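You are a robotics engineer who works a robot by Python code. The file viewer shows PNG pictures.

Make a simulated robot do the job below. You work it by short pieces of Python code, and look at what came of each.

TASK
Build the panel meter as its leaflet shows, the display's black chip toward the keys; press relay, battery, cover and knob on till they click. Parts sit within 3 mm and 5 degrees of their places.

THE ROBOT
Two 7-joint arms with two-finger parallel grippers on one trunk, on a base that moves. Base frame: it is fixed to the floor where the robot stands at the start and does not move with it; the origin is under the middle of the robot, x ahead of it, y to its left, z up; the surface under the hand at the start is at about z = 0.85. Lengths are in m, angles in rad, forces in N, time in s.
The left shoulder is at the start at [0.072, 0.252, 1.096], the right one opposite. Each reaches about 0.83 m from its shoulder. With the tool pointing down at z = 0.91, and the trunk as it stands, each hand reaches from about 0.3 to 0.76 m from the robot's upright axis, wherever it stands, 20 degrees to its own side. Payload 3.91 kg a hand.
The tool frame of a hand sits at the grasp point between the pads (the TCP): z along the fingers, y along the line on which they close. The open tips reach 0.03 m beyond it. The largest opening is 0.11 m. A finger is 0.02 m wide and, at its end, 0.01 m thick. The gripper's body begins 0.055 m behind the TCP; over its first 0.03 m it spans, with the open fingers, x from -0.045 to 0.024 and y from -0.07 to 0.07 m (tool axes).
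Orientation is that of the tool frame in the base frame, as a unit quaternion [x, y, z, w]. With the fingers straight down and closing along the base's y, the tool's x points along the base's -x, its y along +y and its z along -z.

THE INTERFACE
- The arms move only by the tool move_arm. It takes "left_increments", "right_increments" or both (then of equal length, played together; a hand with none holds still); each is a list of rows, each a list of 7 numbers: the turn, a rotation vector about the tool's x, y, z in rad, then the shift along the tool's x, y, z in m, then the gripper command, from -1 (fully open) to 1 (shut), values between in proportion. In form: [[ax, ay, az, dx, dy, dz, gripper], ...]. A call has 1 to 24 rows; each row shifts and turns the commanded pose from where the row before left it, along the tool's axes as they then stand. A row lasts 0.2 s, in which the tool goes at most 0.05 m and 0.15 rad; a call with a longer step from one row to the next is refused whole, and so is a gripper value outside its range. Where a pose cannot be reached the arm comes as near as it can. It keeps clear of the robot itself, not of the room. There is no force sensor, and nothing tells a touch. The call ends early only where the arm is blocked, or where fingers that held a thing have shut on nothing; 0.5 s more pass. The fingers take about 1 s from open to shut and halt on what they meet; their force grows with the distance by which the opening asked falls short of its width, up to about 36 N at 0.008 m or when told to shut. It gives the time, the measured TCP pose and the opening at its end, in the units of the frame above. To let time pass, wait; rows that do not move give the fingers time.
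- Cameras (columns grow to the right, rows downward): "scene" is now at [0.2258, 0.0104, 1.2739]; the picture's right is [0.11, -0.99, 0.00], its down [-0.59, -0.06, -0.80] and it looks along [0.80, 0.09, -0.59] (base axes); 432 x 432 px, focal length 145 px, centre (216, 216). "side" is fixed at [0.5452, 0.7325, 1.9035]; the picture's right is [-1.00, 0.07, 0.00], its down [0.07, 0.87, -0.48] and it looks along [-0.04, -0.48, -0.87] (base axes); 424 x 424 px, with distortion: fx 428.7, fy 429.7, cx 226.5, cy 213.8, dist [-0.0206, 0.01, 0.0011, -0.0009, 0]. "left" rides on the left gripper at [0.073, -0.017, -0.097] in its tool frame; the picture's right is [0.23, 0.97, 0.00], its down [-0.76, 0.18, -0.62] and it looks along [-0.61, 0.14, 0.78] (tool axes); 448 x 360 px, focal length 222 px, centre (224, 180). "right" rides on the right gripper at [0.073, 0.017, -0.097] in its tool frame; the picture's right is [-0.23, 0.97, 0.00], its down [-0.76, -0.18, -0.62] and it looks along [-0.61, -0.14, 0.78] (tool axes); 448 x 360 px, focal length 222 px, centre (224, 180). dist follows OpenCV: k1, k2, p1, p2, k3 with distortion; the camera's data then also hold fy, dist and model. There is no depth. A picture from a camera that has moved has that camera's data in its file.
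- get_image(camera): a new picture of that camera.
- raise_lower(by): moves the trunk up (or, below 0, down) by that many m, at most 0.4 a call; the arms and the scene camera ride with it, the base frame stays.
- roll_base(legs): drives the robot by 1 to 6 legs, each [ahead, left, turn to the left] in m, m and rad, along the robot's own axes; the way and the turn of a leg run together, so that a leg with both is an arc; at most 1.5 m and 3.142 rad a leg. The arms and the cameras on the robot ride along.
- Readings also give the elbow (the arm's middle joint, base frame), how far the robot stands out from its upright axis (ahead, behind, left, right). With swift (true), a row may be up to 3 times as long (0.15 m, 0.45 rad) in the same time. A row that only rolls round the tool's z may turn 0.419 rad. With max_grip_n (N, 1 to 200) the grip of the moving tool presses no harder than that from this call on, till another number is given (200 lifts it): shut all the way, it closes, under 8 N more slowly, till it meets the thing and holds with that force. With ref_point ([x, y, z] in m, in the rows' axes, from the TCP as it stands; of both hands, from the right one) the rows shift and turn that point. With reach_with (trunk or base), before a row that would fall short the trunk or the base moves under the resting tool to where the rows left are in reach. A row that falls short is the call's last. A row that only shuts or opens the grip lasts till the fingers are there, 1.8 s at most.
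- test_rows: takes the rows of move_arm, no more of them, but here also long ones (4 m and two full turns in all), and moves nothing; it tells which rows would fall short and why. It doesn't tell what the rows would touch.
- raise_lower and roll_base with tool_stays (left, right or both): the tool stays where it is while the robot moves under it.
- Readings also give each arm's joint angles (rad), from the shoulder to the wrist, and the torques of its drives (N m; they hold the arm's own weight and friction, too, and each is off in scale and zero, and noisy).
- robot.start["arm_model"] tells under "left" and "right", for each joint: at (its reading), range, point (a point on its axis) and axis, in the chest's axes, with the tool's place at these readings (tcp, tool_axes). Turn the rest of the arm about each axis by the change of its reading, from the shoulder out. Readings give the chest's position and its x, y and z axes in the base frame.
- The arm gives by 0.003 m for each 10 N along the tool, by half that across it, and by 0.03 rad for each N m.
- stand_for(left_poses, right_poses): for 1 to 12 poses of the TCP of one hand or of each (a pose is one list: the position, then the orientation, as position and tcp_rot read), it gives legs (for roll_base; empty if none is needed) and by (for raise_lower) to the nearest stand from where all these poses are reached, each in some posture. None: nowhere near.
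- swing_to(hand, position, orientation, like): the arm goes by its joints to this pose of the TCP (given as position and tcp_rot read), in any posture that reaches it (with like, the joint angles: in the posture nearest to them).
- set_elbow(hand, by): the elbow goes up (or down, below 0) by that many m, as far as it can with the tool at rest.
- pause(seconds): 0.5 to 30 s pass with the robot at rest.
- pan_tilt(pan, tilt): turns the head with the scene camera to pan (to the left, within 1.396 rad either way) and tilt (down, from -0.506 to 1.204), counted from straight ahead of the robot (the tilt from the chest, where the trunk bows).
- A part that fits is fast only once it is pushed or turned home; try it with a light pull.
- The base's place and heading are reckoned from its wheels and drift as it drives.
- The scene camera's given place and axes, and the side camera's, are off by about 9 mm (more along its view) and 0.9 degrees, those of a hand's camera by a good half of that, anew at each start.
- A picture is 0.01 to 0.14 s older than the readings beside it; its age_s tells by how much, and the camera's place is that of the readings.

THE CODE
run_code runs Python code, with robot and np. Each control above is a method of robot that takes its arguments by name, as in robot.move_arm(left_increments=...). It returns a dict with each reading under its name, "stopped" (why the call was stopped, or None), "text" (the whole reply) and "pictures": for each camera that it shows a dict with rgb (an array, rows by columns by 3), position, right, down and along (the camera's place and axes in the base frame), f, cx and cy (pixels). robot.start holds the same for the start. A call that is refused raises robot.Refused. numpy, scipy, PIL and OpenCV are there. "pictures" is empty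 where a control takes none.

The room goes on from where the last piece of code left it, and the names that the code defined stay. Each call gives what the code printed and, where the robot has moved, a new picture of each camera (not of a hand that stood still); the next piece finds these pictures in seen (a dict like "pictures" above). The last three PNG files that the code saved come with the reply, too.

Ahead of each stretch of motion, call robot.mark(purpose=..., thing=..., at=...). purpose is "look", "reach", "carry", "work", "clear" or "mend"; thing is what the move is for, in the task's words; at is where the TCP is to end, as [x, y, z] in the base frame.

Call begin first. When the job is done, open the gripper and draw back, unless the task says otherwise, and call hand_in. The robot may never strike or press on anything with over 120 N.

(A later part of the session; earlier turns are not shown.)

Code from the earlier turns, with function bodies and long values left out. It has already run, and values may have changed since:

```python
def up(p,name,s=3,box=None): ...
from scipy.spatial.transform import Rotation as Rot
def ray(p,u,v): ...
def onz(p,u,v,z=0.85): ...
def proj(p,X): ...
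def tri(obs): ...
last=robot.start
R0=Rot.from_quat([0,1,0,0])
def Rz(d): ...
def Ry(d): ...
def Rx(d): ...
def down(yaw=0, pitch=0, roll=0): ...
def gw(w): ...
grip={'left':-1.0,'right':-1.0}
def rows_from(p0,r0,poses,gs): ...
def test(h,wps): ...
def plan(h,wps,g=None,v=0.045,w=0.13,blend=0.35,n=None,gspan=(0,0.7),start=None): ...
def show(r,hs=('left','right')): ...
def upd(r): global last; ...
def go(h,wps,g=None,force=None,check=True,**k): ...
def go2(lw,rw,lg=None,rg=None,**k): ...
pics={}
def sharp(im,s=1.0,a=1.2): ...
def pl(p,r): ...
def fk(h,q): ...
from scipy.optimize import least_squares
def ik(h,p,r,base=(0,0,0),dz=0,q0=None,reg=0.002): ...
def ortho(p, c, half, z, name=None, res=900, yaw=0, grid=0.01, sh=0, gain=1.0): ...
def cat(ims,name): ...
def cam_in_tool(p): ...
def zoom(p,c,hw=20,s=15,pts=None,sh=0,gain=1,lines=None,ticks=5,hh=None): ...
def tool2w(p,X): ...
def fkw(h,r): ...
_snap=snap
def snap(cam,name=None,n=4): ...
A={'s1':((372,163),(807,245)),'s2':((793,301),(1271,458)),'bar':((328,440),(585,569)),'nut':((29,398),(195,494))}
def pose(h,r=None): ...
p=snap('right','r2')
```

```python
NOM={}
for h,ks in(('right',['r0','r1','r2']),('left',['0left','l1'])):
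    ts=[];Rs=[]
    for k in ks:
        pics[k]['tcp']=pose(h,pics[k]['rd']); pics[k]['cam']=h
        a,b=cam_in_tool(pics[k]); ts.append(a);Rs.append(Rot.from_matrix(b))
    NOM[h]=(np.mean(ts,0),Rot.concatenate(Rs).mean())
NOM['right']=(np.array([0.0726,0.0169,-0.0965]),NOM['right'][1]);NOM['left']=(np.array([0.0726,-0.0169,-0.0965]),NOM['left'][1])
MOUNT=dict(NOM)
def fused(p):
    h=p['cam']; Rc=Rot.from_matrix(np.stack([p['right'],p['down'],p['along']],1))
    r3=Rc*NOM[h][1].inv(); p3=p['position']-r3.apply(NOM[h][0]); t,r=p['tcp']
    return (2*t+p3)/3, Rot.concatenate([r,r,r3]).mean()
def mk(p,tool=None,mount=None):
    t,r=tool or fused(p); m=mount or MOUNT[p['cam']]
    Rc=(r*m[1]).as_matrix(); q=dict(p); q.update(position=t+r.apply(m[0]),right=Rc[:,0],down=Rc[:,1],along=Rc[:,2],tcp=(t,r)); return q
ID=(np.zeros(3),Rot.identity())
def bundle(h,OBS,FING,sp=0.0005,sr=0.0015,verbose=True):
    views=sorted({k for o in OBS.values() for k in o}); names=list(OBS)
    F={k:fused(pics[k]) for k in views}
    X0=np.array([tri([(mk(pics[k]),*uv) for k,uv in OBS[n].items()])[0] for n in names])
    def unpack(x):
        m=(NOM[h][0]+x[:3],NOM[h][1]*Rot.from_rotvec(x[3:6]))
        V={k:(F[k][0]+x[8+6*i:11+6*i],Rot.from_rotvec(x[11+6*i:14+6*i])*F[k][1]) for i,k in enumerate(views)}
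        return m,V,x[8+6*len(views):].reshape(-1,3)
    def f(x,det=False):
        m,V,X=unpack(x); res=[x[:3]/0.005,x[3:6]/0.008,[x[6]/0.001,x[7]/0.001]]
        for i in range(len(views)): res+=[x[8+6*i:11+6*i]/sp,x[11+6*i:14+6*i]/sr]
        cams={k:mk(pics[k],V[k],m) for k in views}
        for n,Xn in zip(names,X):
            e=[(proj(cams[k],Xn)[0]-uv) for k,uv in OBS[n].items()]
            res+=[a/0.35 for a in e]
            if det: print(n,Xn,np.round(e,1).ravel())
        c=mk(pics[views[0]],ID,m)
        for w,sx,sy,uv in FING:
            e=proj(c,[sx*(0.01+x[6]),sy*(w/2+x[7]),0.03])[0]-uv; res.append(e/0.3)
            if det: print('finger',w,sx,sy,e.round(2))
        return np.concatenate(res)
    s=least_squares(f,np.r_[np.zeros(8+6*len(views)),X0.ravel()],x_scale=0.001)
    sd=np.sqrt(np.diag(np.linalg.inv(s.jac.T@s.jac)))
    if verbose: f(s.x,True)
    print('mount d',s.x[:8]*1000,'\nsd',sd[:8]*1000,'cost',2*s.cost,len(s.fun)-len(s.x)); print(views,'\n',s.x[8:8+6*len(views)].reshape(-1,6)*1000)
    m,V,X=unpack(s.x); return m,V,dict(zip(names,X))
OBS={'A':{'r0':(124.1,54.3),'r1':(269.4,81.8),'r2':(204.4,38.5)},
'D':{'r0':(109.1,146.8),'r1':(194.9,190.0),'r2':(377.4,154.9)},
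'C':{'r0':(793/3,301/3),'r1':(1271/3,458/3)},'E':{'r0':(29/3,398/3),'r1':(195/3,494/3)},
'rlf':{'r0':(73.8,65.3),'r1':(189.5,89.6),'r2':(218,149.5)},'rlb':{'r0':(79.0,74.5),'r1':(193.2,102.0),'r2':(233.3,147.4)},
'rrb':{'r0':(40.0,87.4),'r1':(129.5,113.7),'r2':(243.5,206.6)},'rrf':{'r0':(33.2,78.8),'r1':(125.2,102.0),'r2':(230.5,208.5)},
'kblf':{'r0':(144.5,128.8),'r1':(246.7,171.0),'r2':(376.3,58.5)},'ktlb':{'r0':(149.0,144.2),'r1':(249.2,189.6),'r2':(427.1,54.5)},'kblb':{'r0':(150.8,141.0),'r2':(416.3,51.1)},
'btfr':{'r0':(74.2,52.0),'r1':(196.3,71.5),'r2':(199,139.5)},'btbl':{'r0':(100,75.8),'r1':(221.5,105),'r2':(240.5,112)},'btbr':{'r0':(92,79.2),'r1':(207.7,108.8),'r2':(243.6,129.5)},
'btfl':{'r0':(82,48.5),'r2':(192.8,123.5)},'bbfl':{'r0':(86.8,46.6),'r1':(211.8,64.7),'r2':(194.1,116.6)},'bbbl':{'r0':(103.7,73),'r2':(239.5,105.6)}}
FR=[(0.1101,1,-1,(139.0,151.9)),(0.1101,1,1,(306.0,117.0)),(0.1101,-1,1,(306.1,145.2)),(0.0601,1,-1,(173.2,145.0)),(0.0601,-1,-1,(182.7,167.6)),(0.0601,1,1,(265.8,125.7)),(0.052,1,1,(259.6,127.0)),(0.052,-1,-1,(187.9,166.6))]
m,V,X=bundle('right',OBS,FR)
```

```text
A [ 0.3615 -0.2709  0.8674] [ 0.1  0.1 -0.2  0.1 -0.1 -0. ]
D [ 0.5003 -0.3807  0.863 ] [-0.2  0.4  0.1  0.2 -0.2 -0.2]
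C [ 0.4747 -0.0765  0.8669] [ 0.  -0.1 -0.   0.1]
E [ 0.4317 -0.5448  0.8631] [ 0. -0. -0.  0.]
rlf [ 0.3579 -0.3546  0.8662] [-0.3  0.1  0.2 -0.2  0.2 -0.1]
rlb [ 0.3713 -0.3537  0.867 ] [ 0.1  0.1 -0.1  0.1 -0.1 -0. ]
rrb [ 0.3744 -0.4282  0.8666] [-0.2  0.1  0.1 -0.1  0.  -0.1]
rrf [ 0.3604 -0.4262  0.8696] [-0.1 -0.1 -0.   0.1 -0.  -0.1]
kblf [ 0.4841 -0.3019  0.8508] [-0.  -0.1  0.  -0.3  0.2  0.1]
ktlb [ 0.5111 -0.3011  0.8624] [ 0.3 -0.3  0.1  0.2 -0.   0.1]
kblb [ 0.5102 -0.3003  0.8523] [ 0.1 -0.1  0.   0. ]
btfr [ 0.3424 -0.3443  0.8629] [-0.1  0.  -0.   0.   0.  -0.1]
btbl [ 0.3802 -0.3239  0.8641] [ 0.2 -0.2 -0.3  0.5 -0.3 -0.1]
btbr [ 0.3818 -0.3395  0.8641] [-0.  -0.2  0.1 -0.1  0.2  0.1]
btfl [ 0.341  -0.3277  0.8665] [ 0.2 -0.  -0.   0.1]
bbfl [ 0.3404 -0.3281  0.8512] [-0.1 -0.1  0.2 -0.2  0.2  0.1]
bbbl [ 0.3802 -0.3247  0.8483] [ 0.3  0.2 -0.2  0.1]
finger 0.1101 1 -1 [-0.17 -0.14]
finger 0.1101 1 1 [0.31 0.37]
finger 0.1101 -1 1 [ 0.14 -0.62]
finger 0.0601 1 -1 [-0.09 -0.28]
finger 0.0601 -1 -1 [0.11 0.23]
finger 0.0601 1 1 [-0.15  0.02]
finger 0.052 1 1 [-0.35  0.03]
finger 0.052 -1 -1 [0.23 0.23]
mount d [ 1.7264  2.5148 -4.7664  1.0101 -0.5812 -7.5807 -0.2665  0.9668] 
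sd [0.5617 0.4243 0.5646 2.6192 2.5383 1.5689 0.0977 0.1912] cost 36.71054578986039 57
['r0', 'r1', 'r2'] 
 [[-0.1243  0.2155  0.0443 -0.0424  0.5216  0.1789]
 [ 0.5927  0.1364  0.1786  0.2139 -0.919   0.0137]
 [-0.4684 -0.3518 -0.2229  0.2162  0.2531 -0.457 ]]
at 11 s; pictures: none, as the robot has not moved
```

```python
MOUNT['right']=m
def C_(k): return mk(pics[k])
def cur(h):  # best estimate of the present tool pose
    return fused(snap(h,None,1))
_go=go
def go(h,wps,g=None,start=None,**k):
    return _go(h,wps,g,start=start or cur(h),**k)
def setgrip(h,g,force=None):
    a={h+'_increments':[[0,0,0,0,0,0,float(g)]]}
    if force: a['max_grip_n']=force
    r=upd(robot.move_arm(**a)); grip[h]=g; show(r,(h,)); return r
robot.mark(purpose='reach',thing='battery',at=[0.3612,-0.3324,0.887])
r=go('right',[([0.3612,-0.3324,0.905],down(-84)),([0.3612,-0.3324,0.887],down(-84))],start=V['r2'],v=0.02)
p=snap('right','r3'); print(fused(p)[0]); zoom(p,(222,150),80,8,hh=55).save('a.png')
```

```text
t 11.9 stopped None base [-0.0017, -0.0016, -0.001] chest [0.0545, 0.001, 1.1067]
right [ 0.362  -0.3334  0.8866] ypr [-84.25  -0.35   0.27] w 0.052 elbow [0.1641, -0.5702, 1.0965] 
   q [2.115, 1.374, -1.663, 2.358, -1.627, 1.517, -0.684] tq [6.34, 0.31, 3.77, -1.66, 0.12, -0.43, -0.15]
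[ 0.3617 -0.3336  0.887 ]
at 12 s; pictures: scene, right, side, a.png
```

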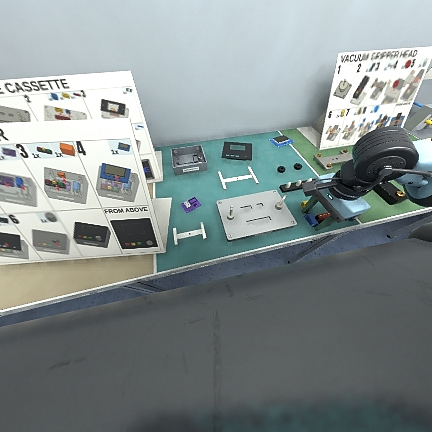

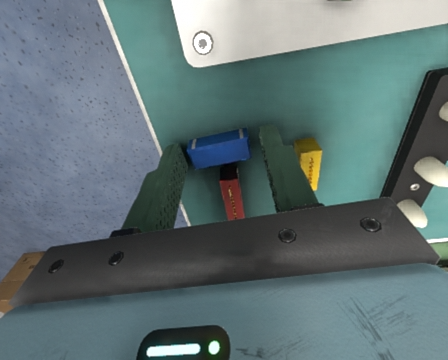

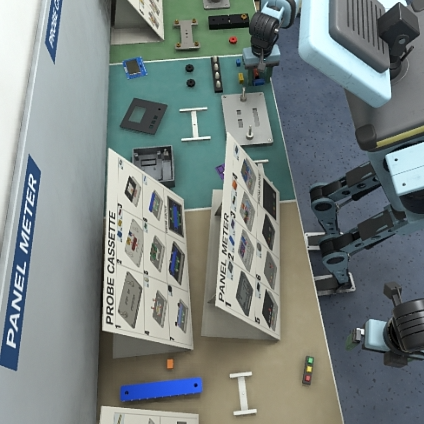

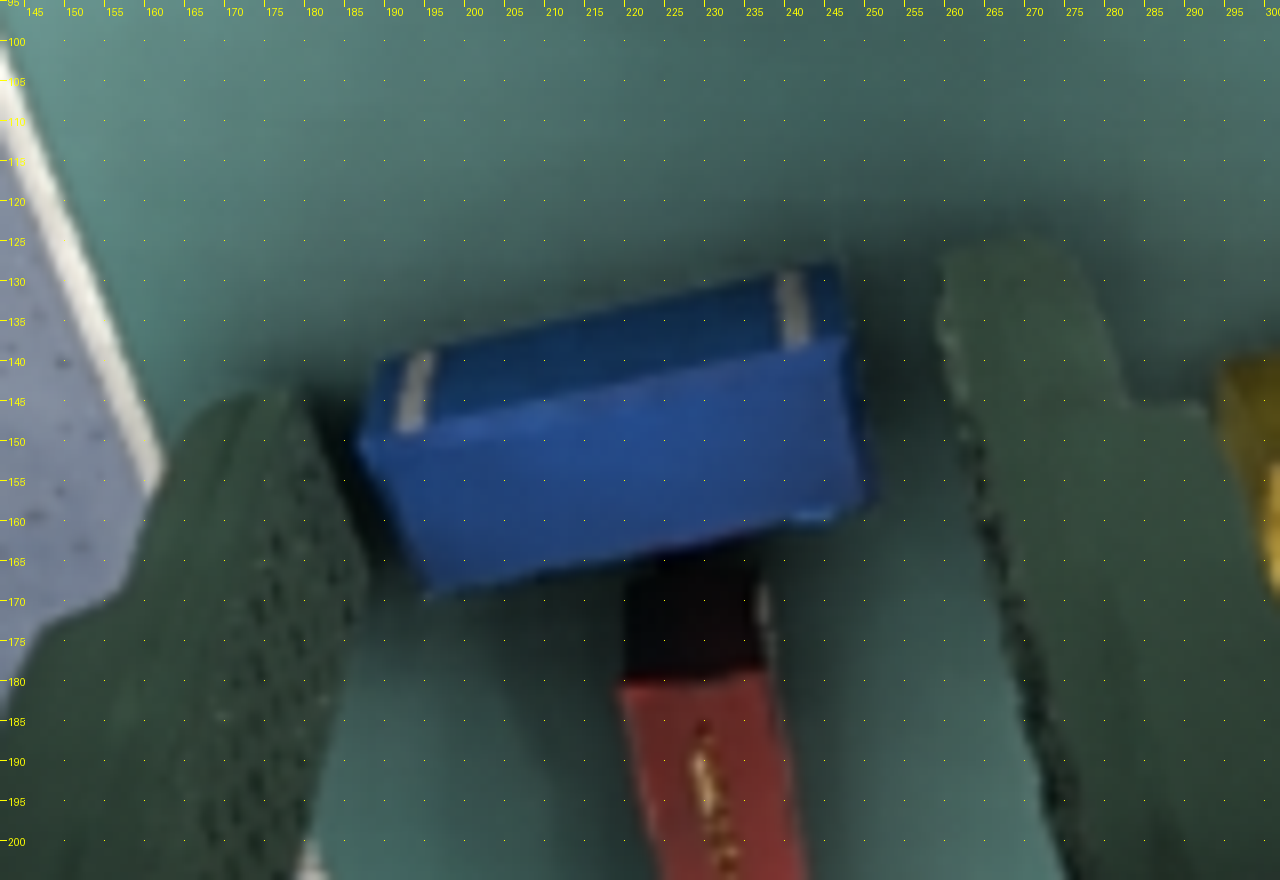

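```python
setgrip('right',1)
p=snap('right','r4')
robot.mark(purpose='carry',thing='battery',at=[0.72,-0.04,0.9])
r=go('right',[([0.362,-0.332,0.95],down(-84)),([0.44,-0.2,1.0],down(-86)),([0.50,-0.09,0.99],down(-88))])
p=snap('right','r5'); up(p,'b.png',3); cat([zoom(pics['r4'],(222,150),45,9,hh=35),zoom(p,(222,150),45,9,hh=35)],'a.png')
```

```text
t 12.7 stopped None base [-0.0017, -0.0016, -0.001] chest [0.0545, 0.001, 1.1067]
right [ 0.3615 -0.3331  0.8871] ypr [-84.19  -0.33   0.29] w 0.0391 elbow [0.1687, -0.5733, 1.093] 
   q [2.114, 1.37, -1.662, 2.358, -1.627, 1.518, -0.682] tq [6.03, 0.85, 3.81, -2.12, 0.13, -0.4, -0.17]
t 15.1 stopped None base [-0.0017, -0.0016, -0.001] chest [0.0544, -0.0, 1.1047]
right [ 0.4998 -0.0883  0.9913] ypr [-87.89   0.01  -0.08] w 0.0391 elbow [0.3796, -0.3691, 1.1551] 
   q [2.3, 0.454, -1.574, 1.705, -1.377, 1.63, -0.351] tq [14.64, 0.56, 4.95, -3.45, 0.09, -0.39, -0.08]
at 15 s; pictures: scene, right, side, b.png, a.png
```

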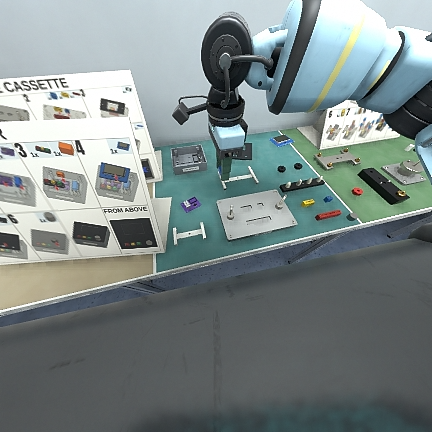

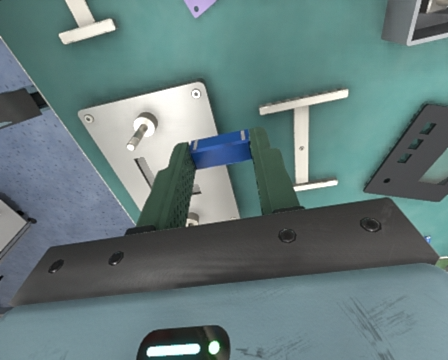

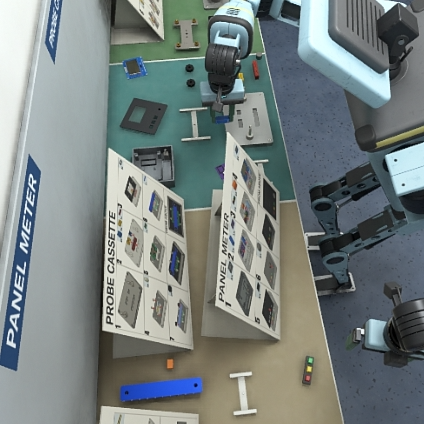

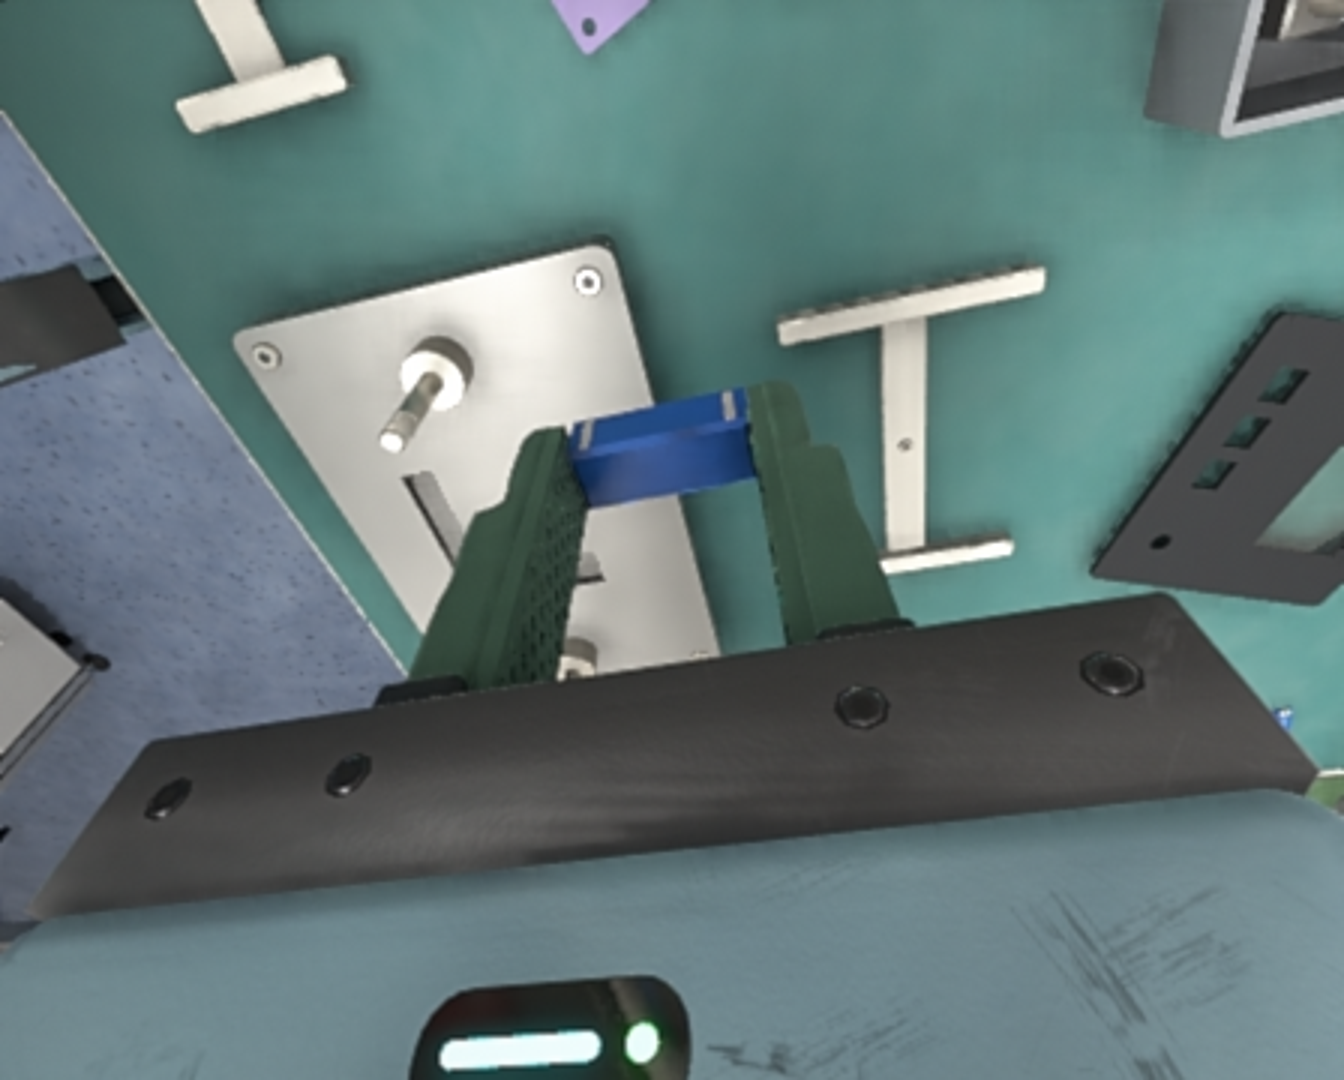

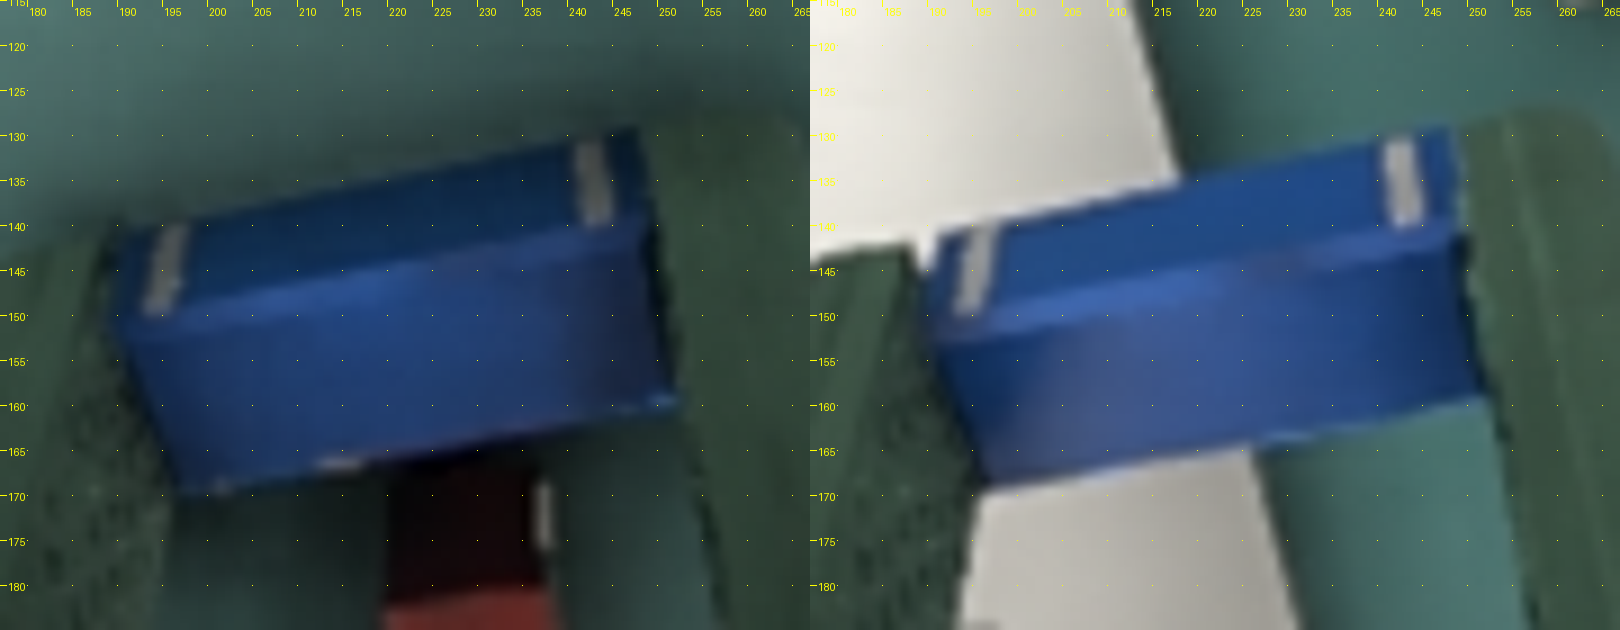

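```python
r=upd(robot.roll_base(legs=[[0.15,0,0]])); show(r)
p=snap('right','r6')
if not r['stopped']:
    r=go('right',[([0.70,-0.02,0.975],down(-88))])
    p=snap('right','r7'); up(p,'b.png',3); up(pics['r6'],'a.png',3)
```

```text
t 16.8 stopped None base [0.1494, 0.0014, -0.002] chest [0.2039, -0.0011, 1.1055]
left [0.374  0.5841 1.0396] ypr [75.19  0.23  0.05] w 0.1098 elbow [0.071, 0.5314, 1.1995] 
   q [1.581, 2.218, -0.92, 2.021, 1.944, -1.635, 1.227] tq [-0.55, 9.62, 7.6, -2.56, -0.12, -0.16, -0.16]
right [ 0.6493 -0.0901  0.9906] ypr [-87.77  -0.06  -0.15] w 0.0391 elbow [0.5249, -0.3727, 1.1584] 
   q [2.299, 0.454, -1.574, 1.707, -1.377, 1.632, -0.353] tq [14.85, 0.56, 4.89, -3.82, 0.22, -0.3, -0.15]
t 17.9 stopped None base [0.1498, 0.0014, -0.002] chest [0.2036, -0.0012, 1.1055]
right [ 0.6984 -0.0199  0.974 ] ypr [-87.82  -0.12  -0.21] w 0.0391 elbow [0.5506, -0.2872, 1.1445] 
   q [2.253, 0.197, -1.59, 1.353, -1.421, 1.618, -0.452] tq [17.18, 1.18, 4.67, -3.27, 0.04, -0.44, -0.04]
at 18 s; pictures: scene, right, left, side, b.png, a.png
```

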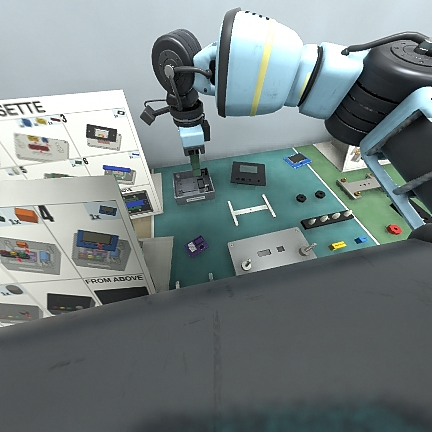

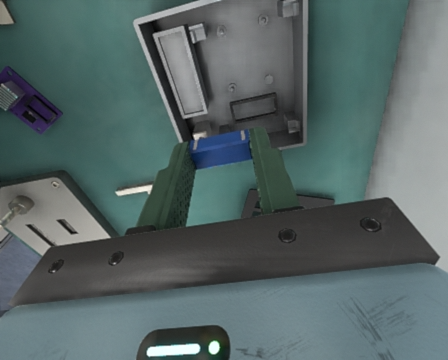

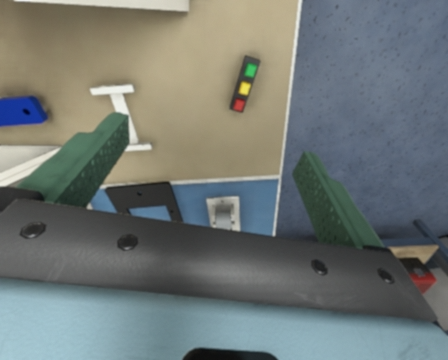

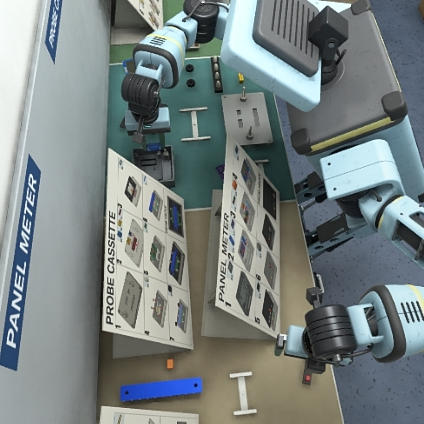

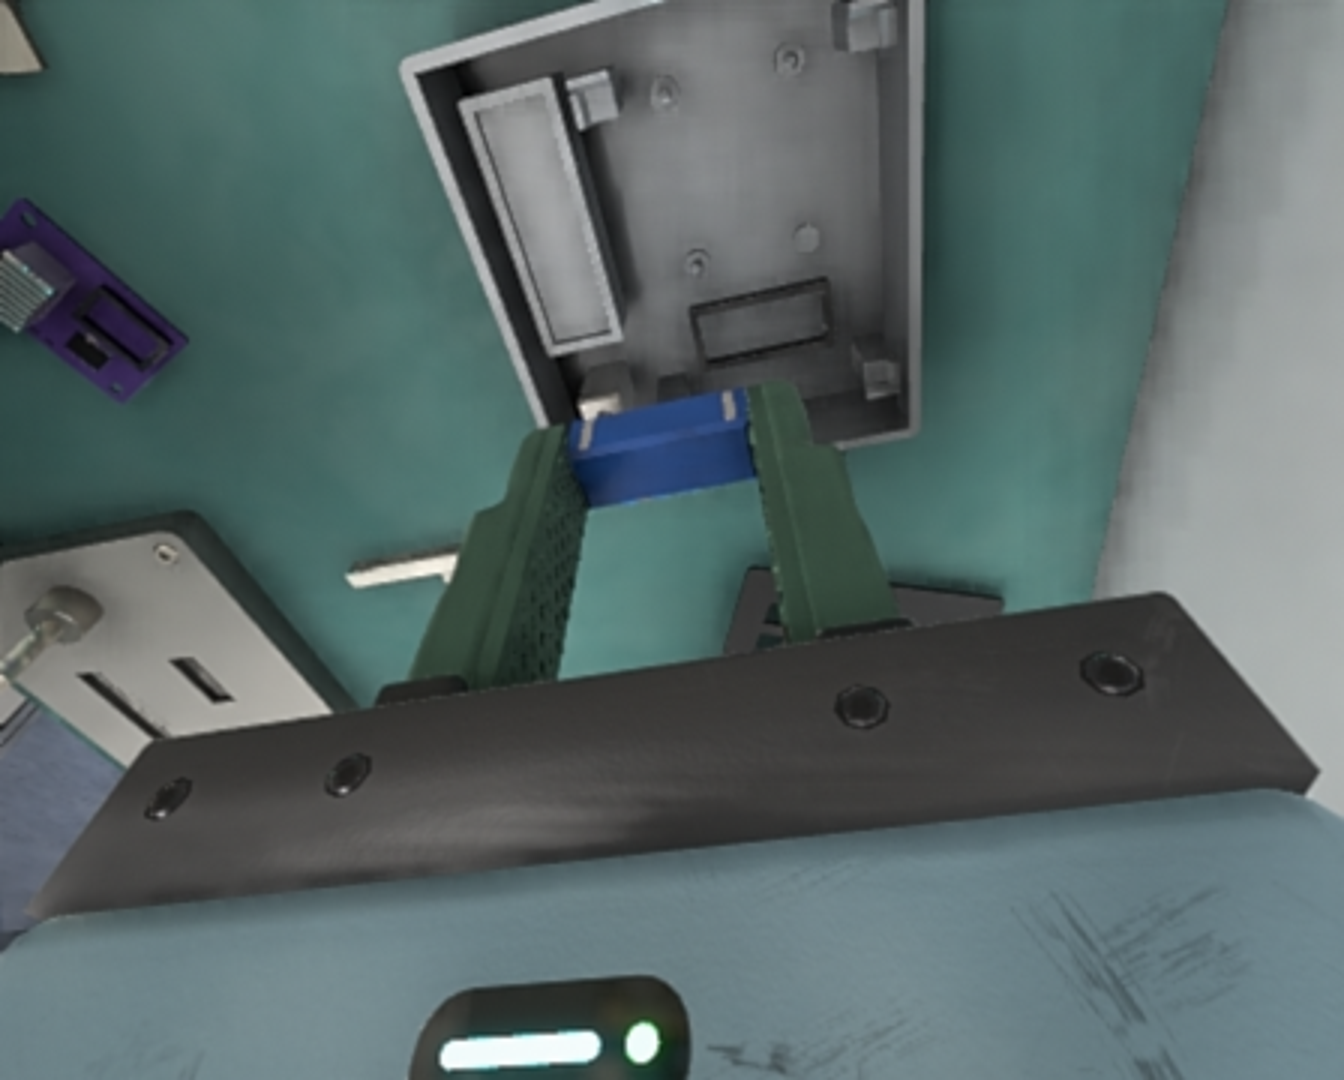

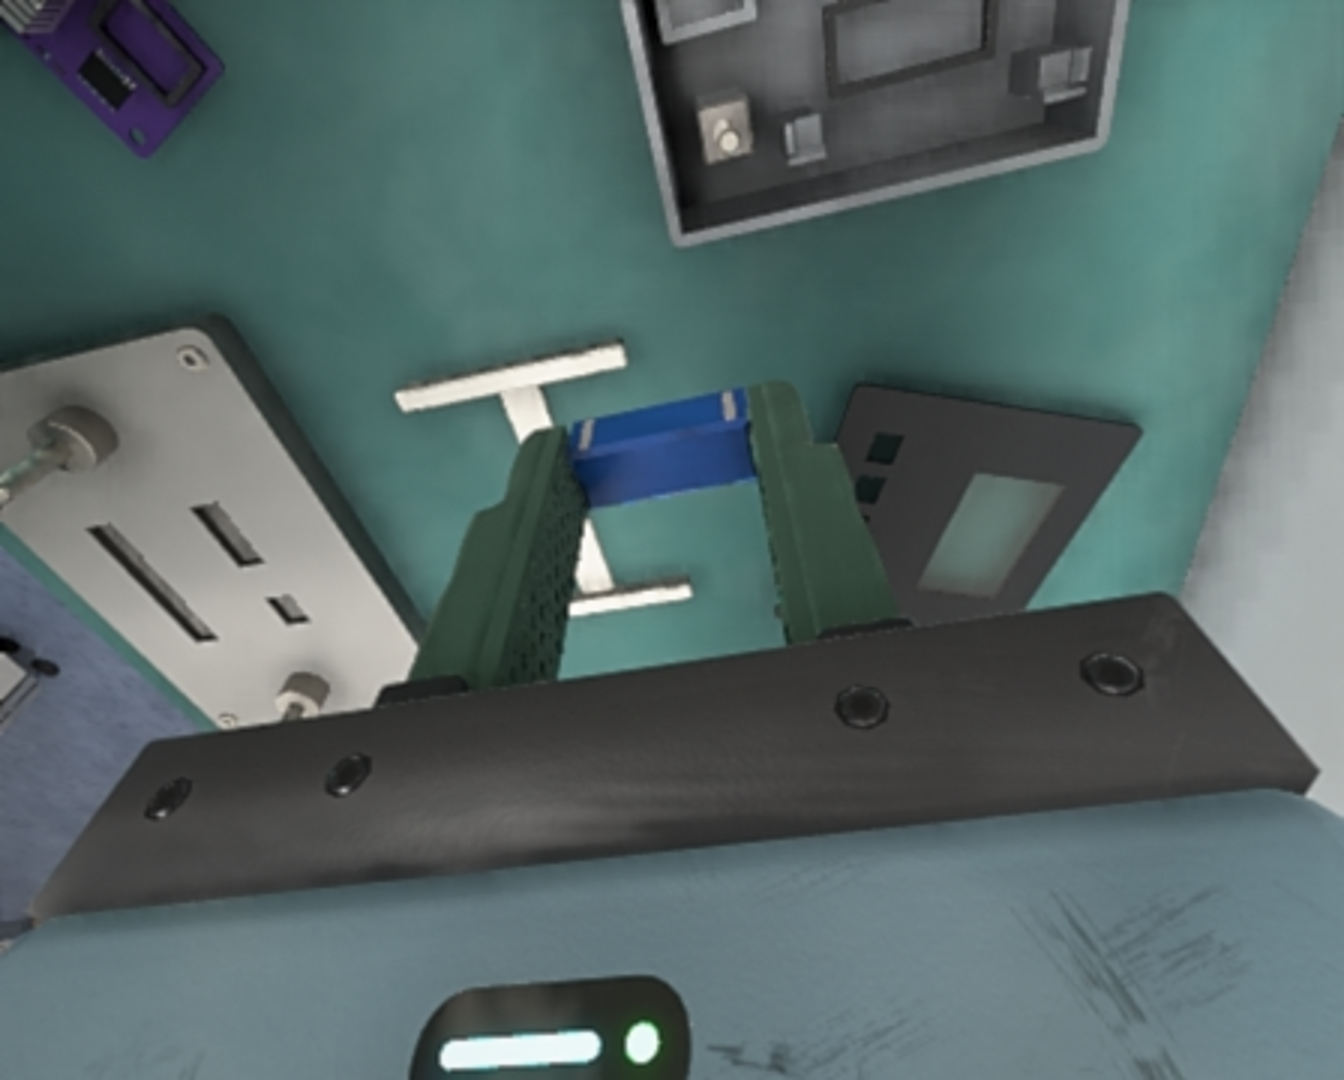

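```python
zoom(pics['r7'],(220,78),94,8,hh=78,gain=1.3,sh=0.8).save('a.png')
zoom(pics['r6'],(292,45),90,9,hh=45,gain=1.4,sh=0.8).save('b.png')
c6,c7=C_('r6'),C_('r7')
print(tri([(c6,1105/3,147/3),(c7,918/3,434/3)]))
print(tri([(c6,829/3,98/3),(c7,704/3,367/3)]))
print(tri([(c6,993/3,55/3),(c7,833/3,336/3)]))
print(tri([(c6,190/3,358/3),(c7,165/3,554/3)]))
print(tri([(c6,137/3,136/3),(c7,116/3,388/3)]))
```

```text
(array([ 0.7722, -0.0635,  0.8873]), [0.0004, 0.0004])
(array([ 0.7067, -0.0434,  0.8538]), [0.0001, 0.0001])
(array([ 0.7526, -0.041 ,  0.8536]), [0.0009, 0.0009])
(array([ 0.4772, -0.0783,  0.8667]), [0.0003, 0.0003])
(array([ 0.4937, -0.0139,  0.8513]), [0.0004, 0.0004])
at 18 s; pictures: a.png, b.png
```

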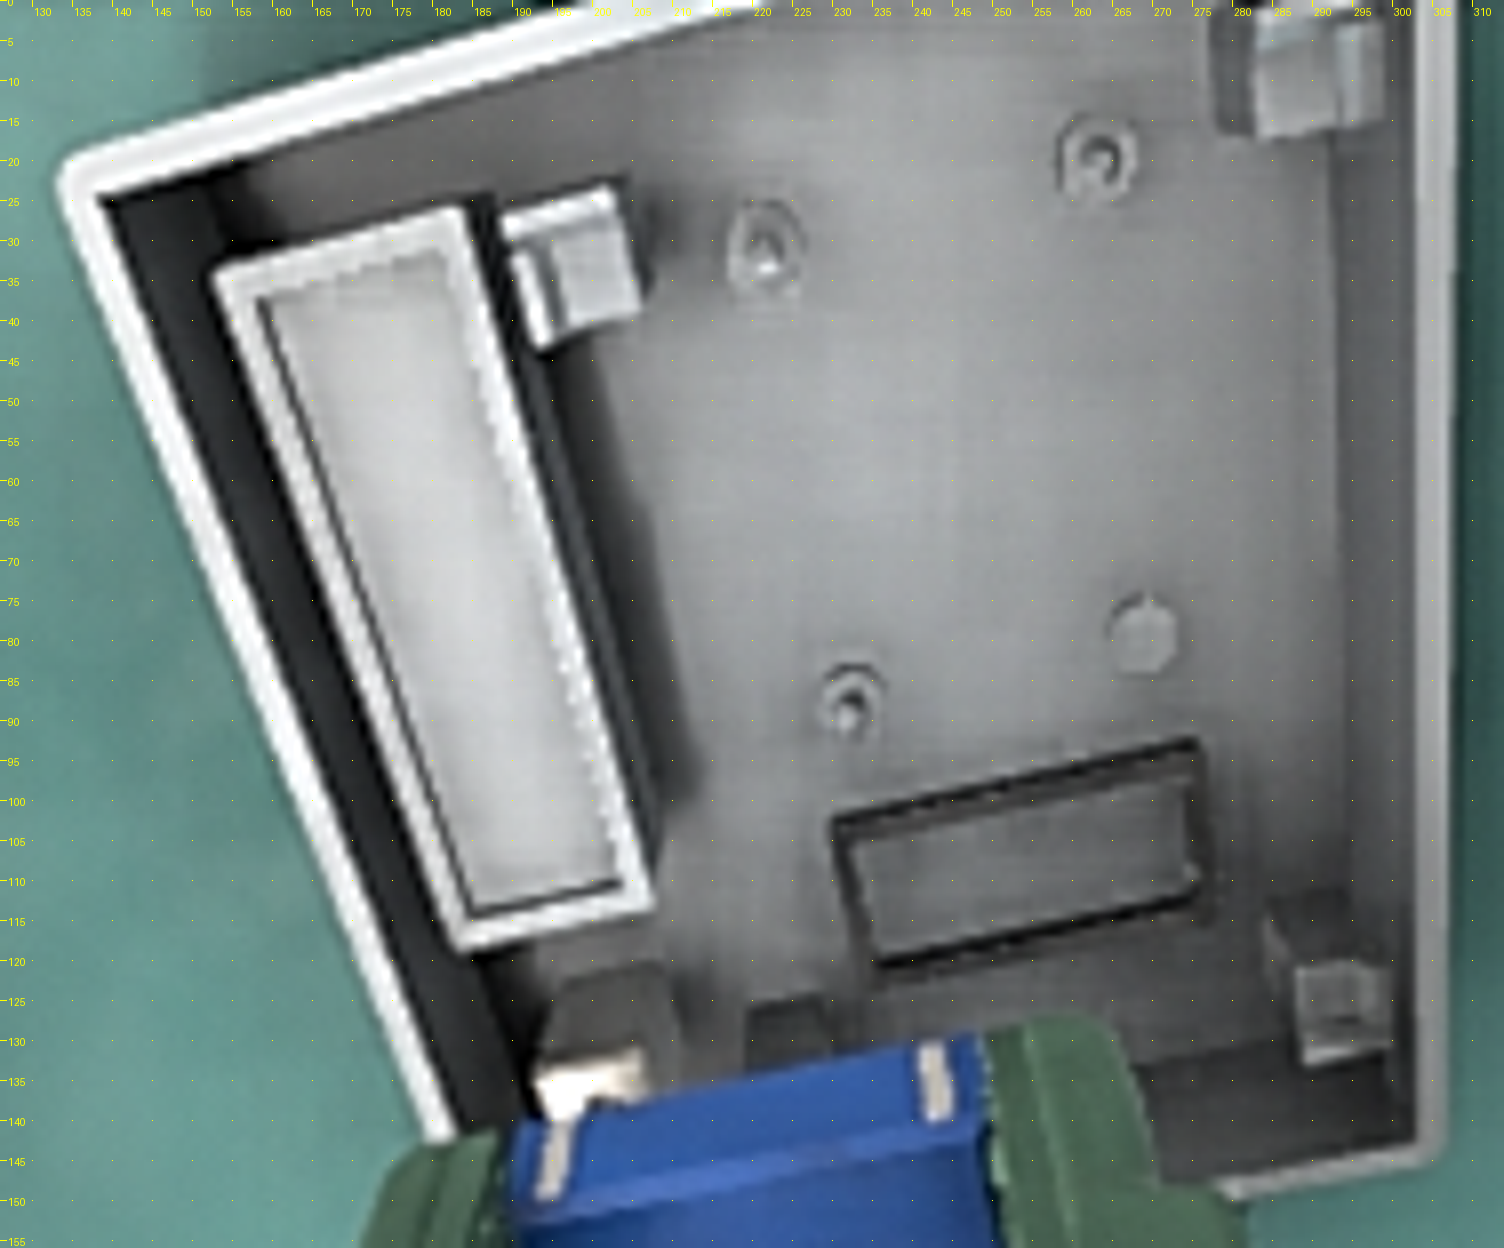

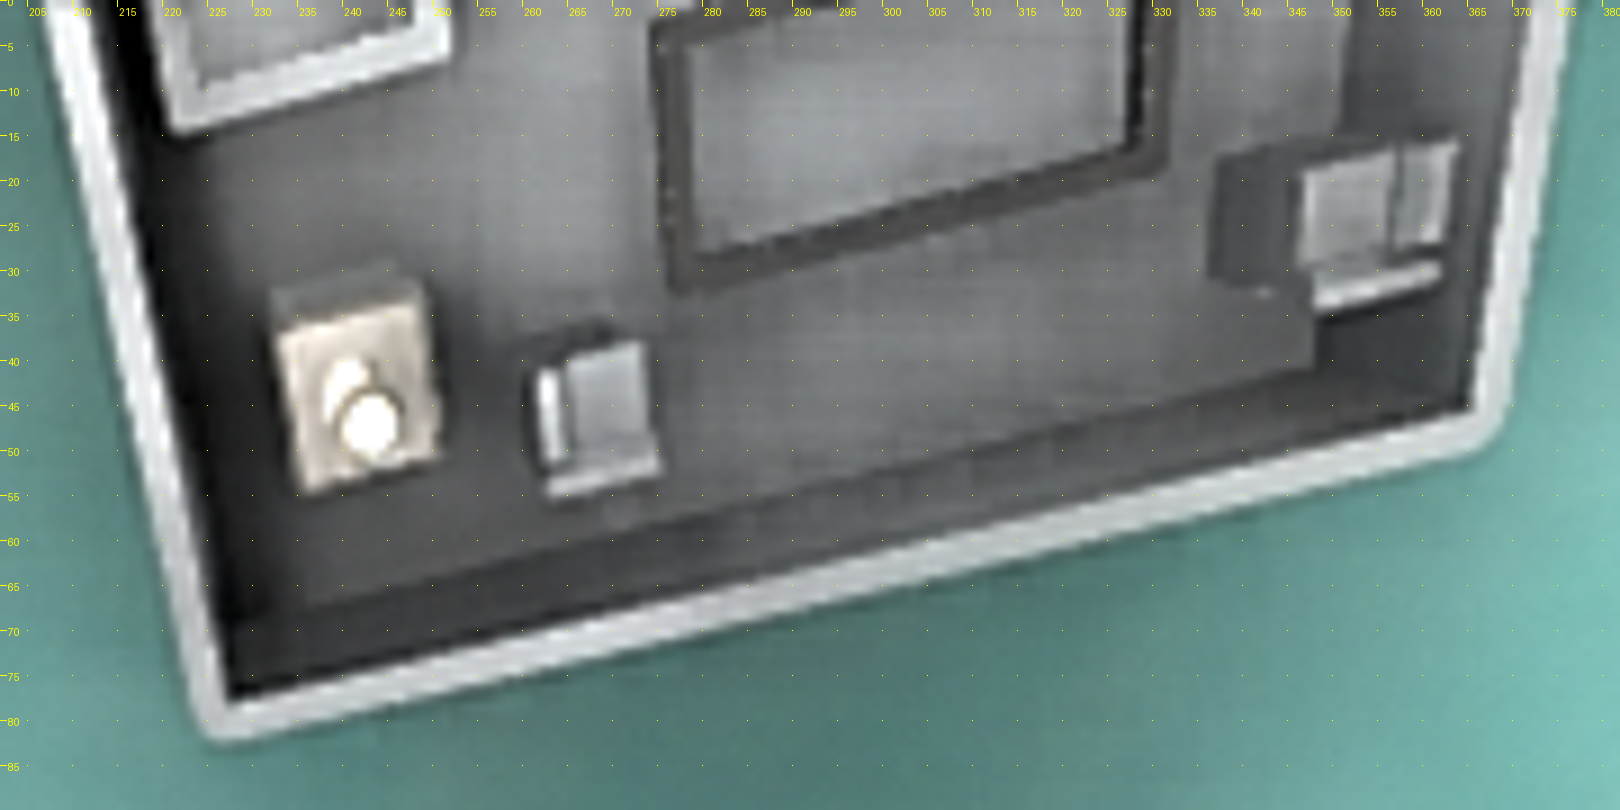

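```python
a=onz(c6,365.3,45.6,0.888);b=onz(c6,227.3,78.6,0.888);c=onz(c7,138.0,24.6,0.888);print(a,b,c,np.degrees(np.arctan2(*(a-b)[[1,0]])),np.degrees(np.arctan2(*(c-b)[[1,0]])))
r=go('right',[([0.729,-0.0315,0.935],down(-88))],v=0.03)
p=snap('right','r8'); zoom(p,(200,95),120,6,hh=95,gain=1.3,sh=0.8).save('a.png')
```

```text
[ 0.7693 -0.0606  0.888 ] [ 0.6581 -0.0649  0.888 ] [0.6533 0.055  0.888 ] 2.1852367833087007 92.29506992765354
t 18.8 stopped None base [0.1499, 0.0014, -0.002] chest [0.2036, -0.001, 1.1055]
right [ 0.7314 -0.0314  0.9361] ypr [-88.21   0.37   0.33] w 0.0391 elbow [0.5534, -0.2846, 1.1216] 
   q [2.19, 0.188, -1.621, 1.244, -1.477, 1.56, -0.548] tq [16.75, 0.49, 4.18, -3.38, 0.03, -0.48, -0.15]
at 19 s; pictures: scene, right, side, a.png
```

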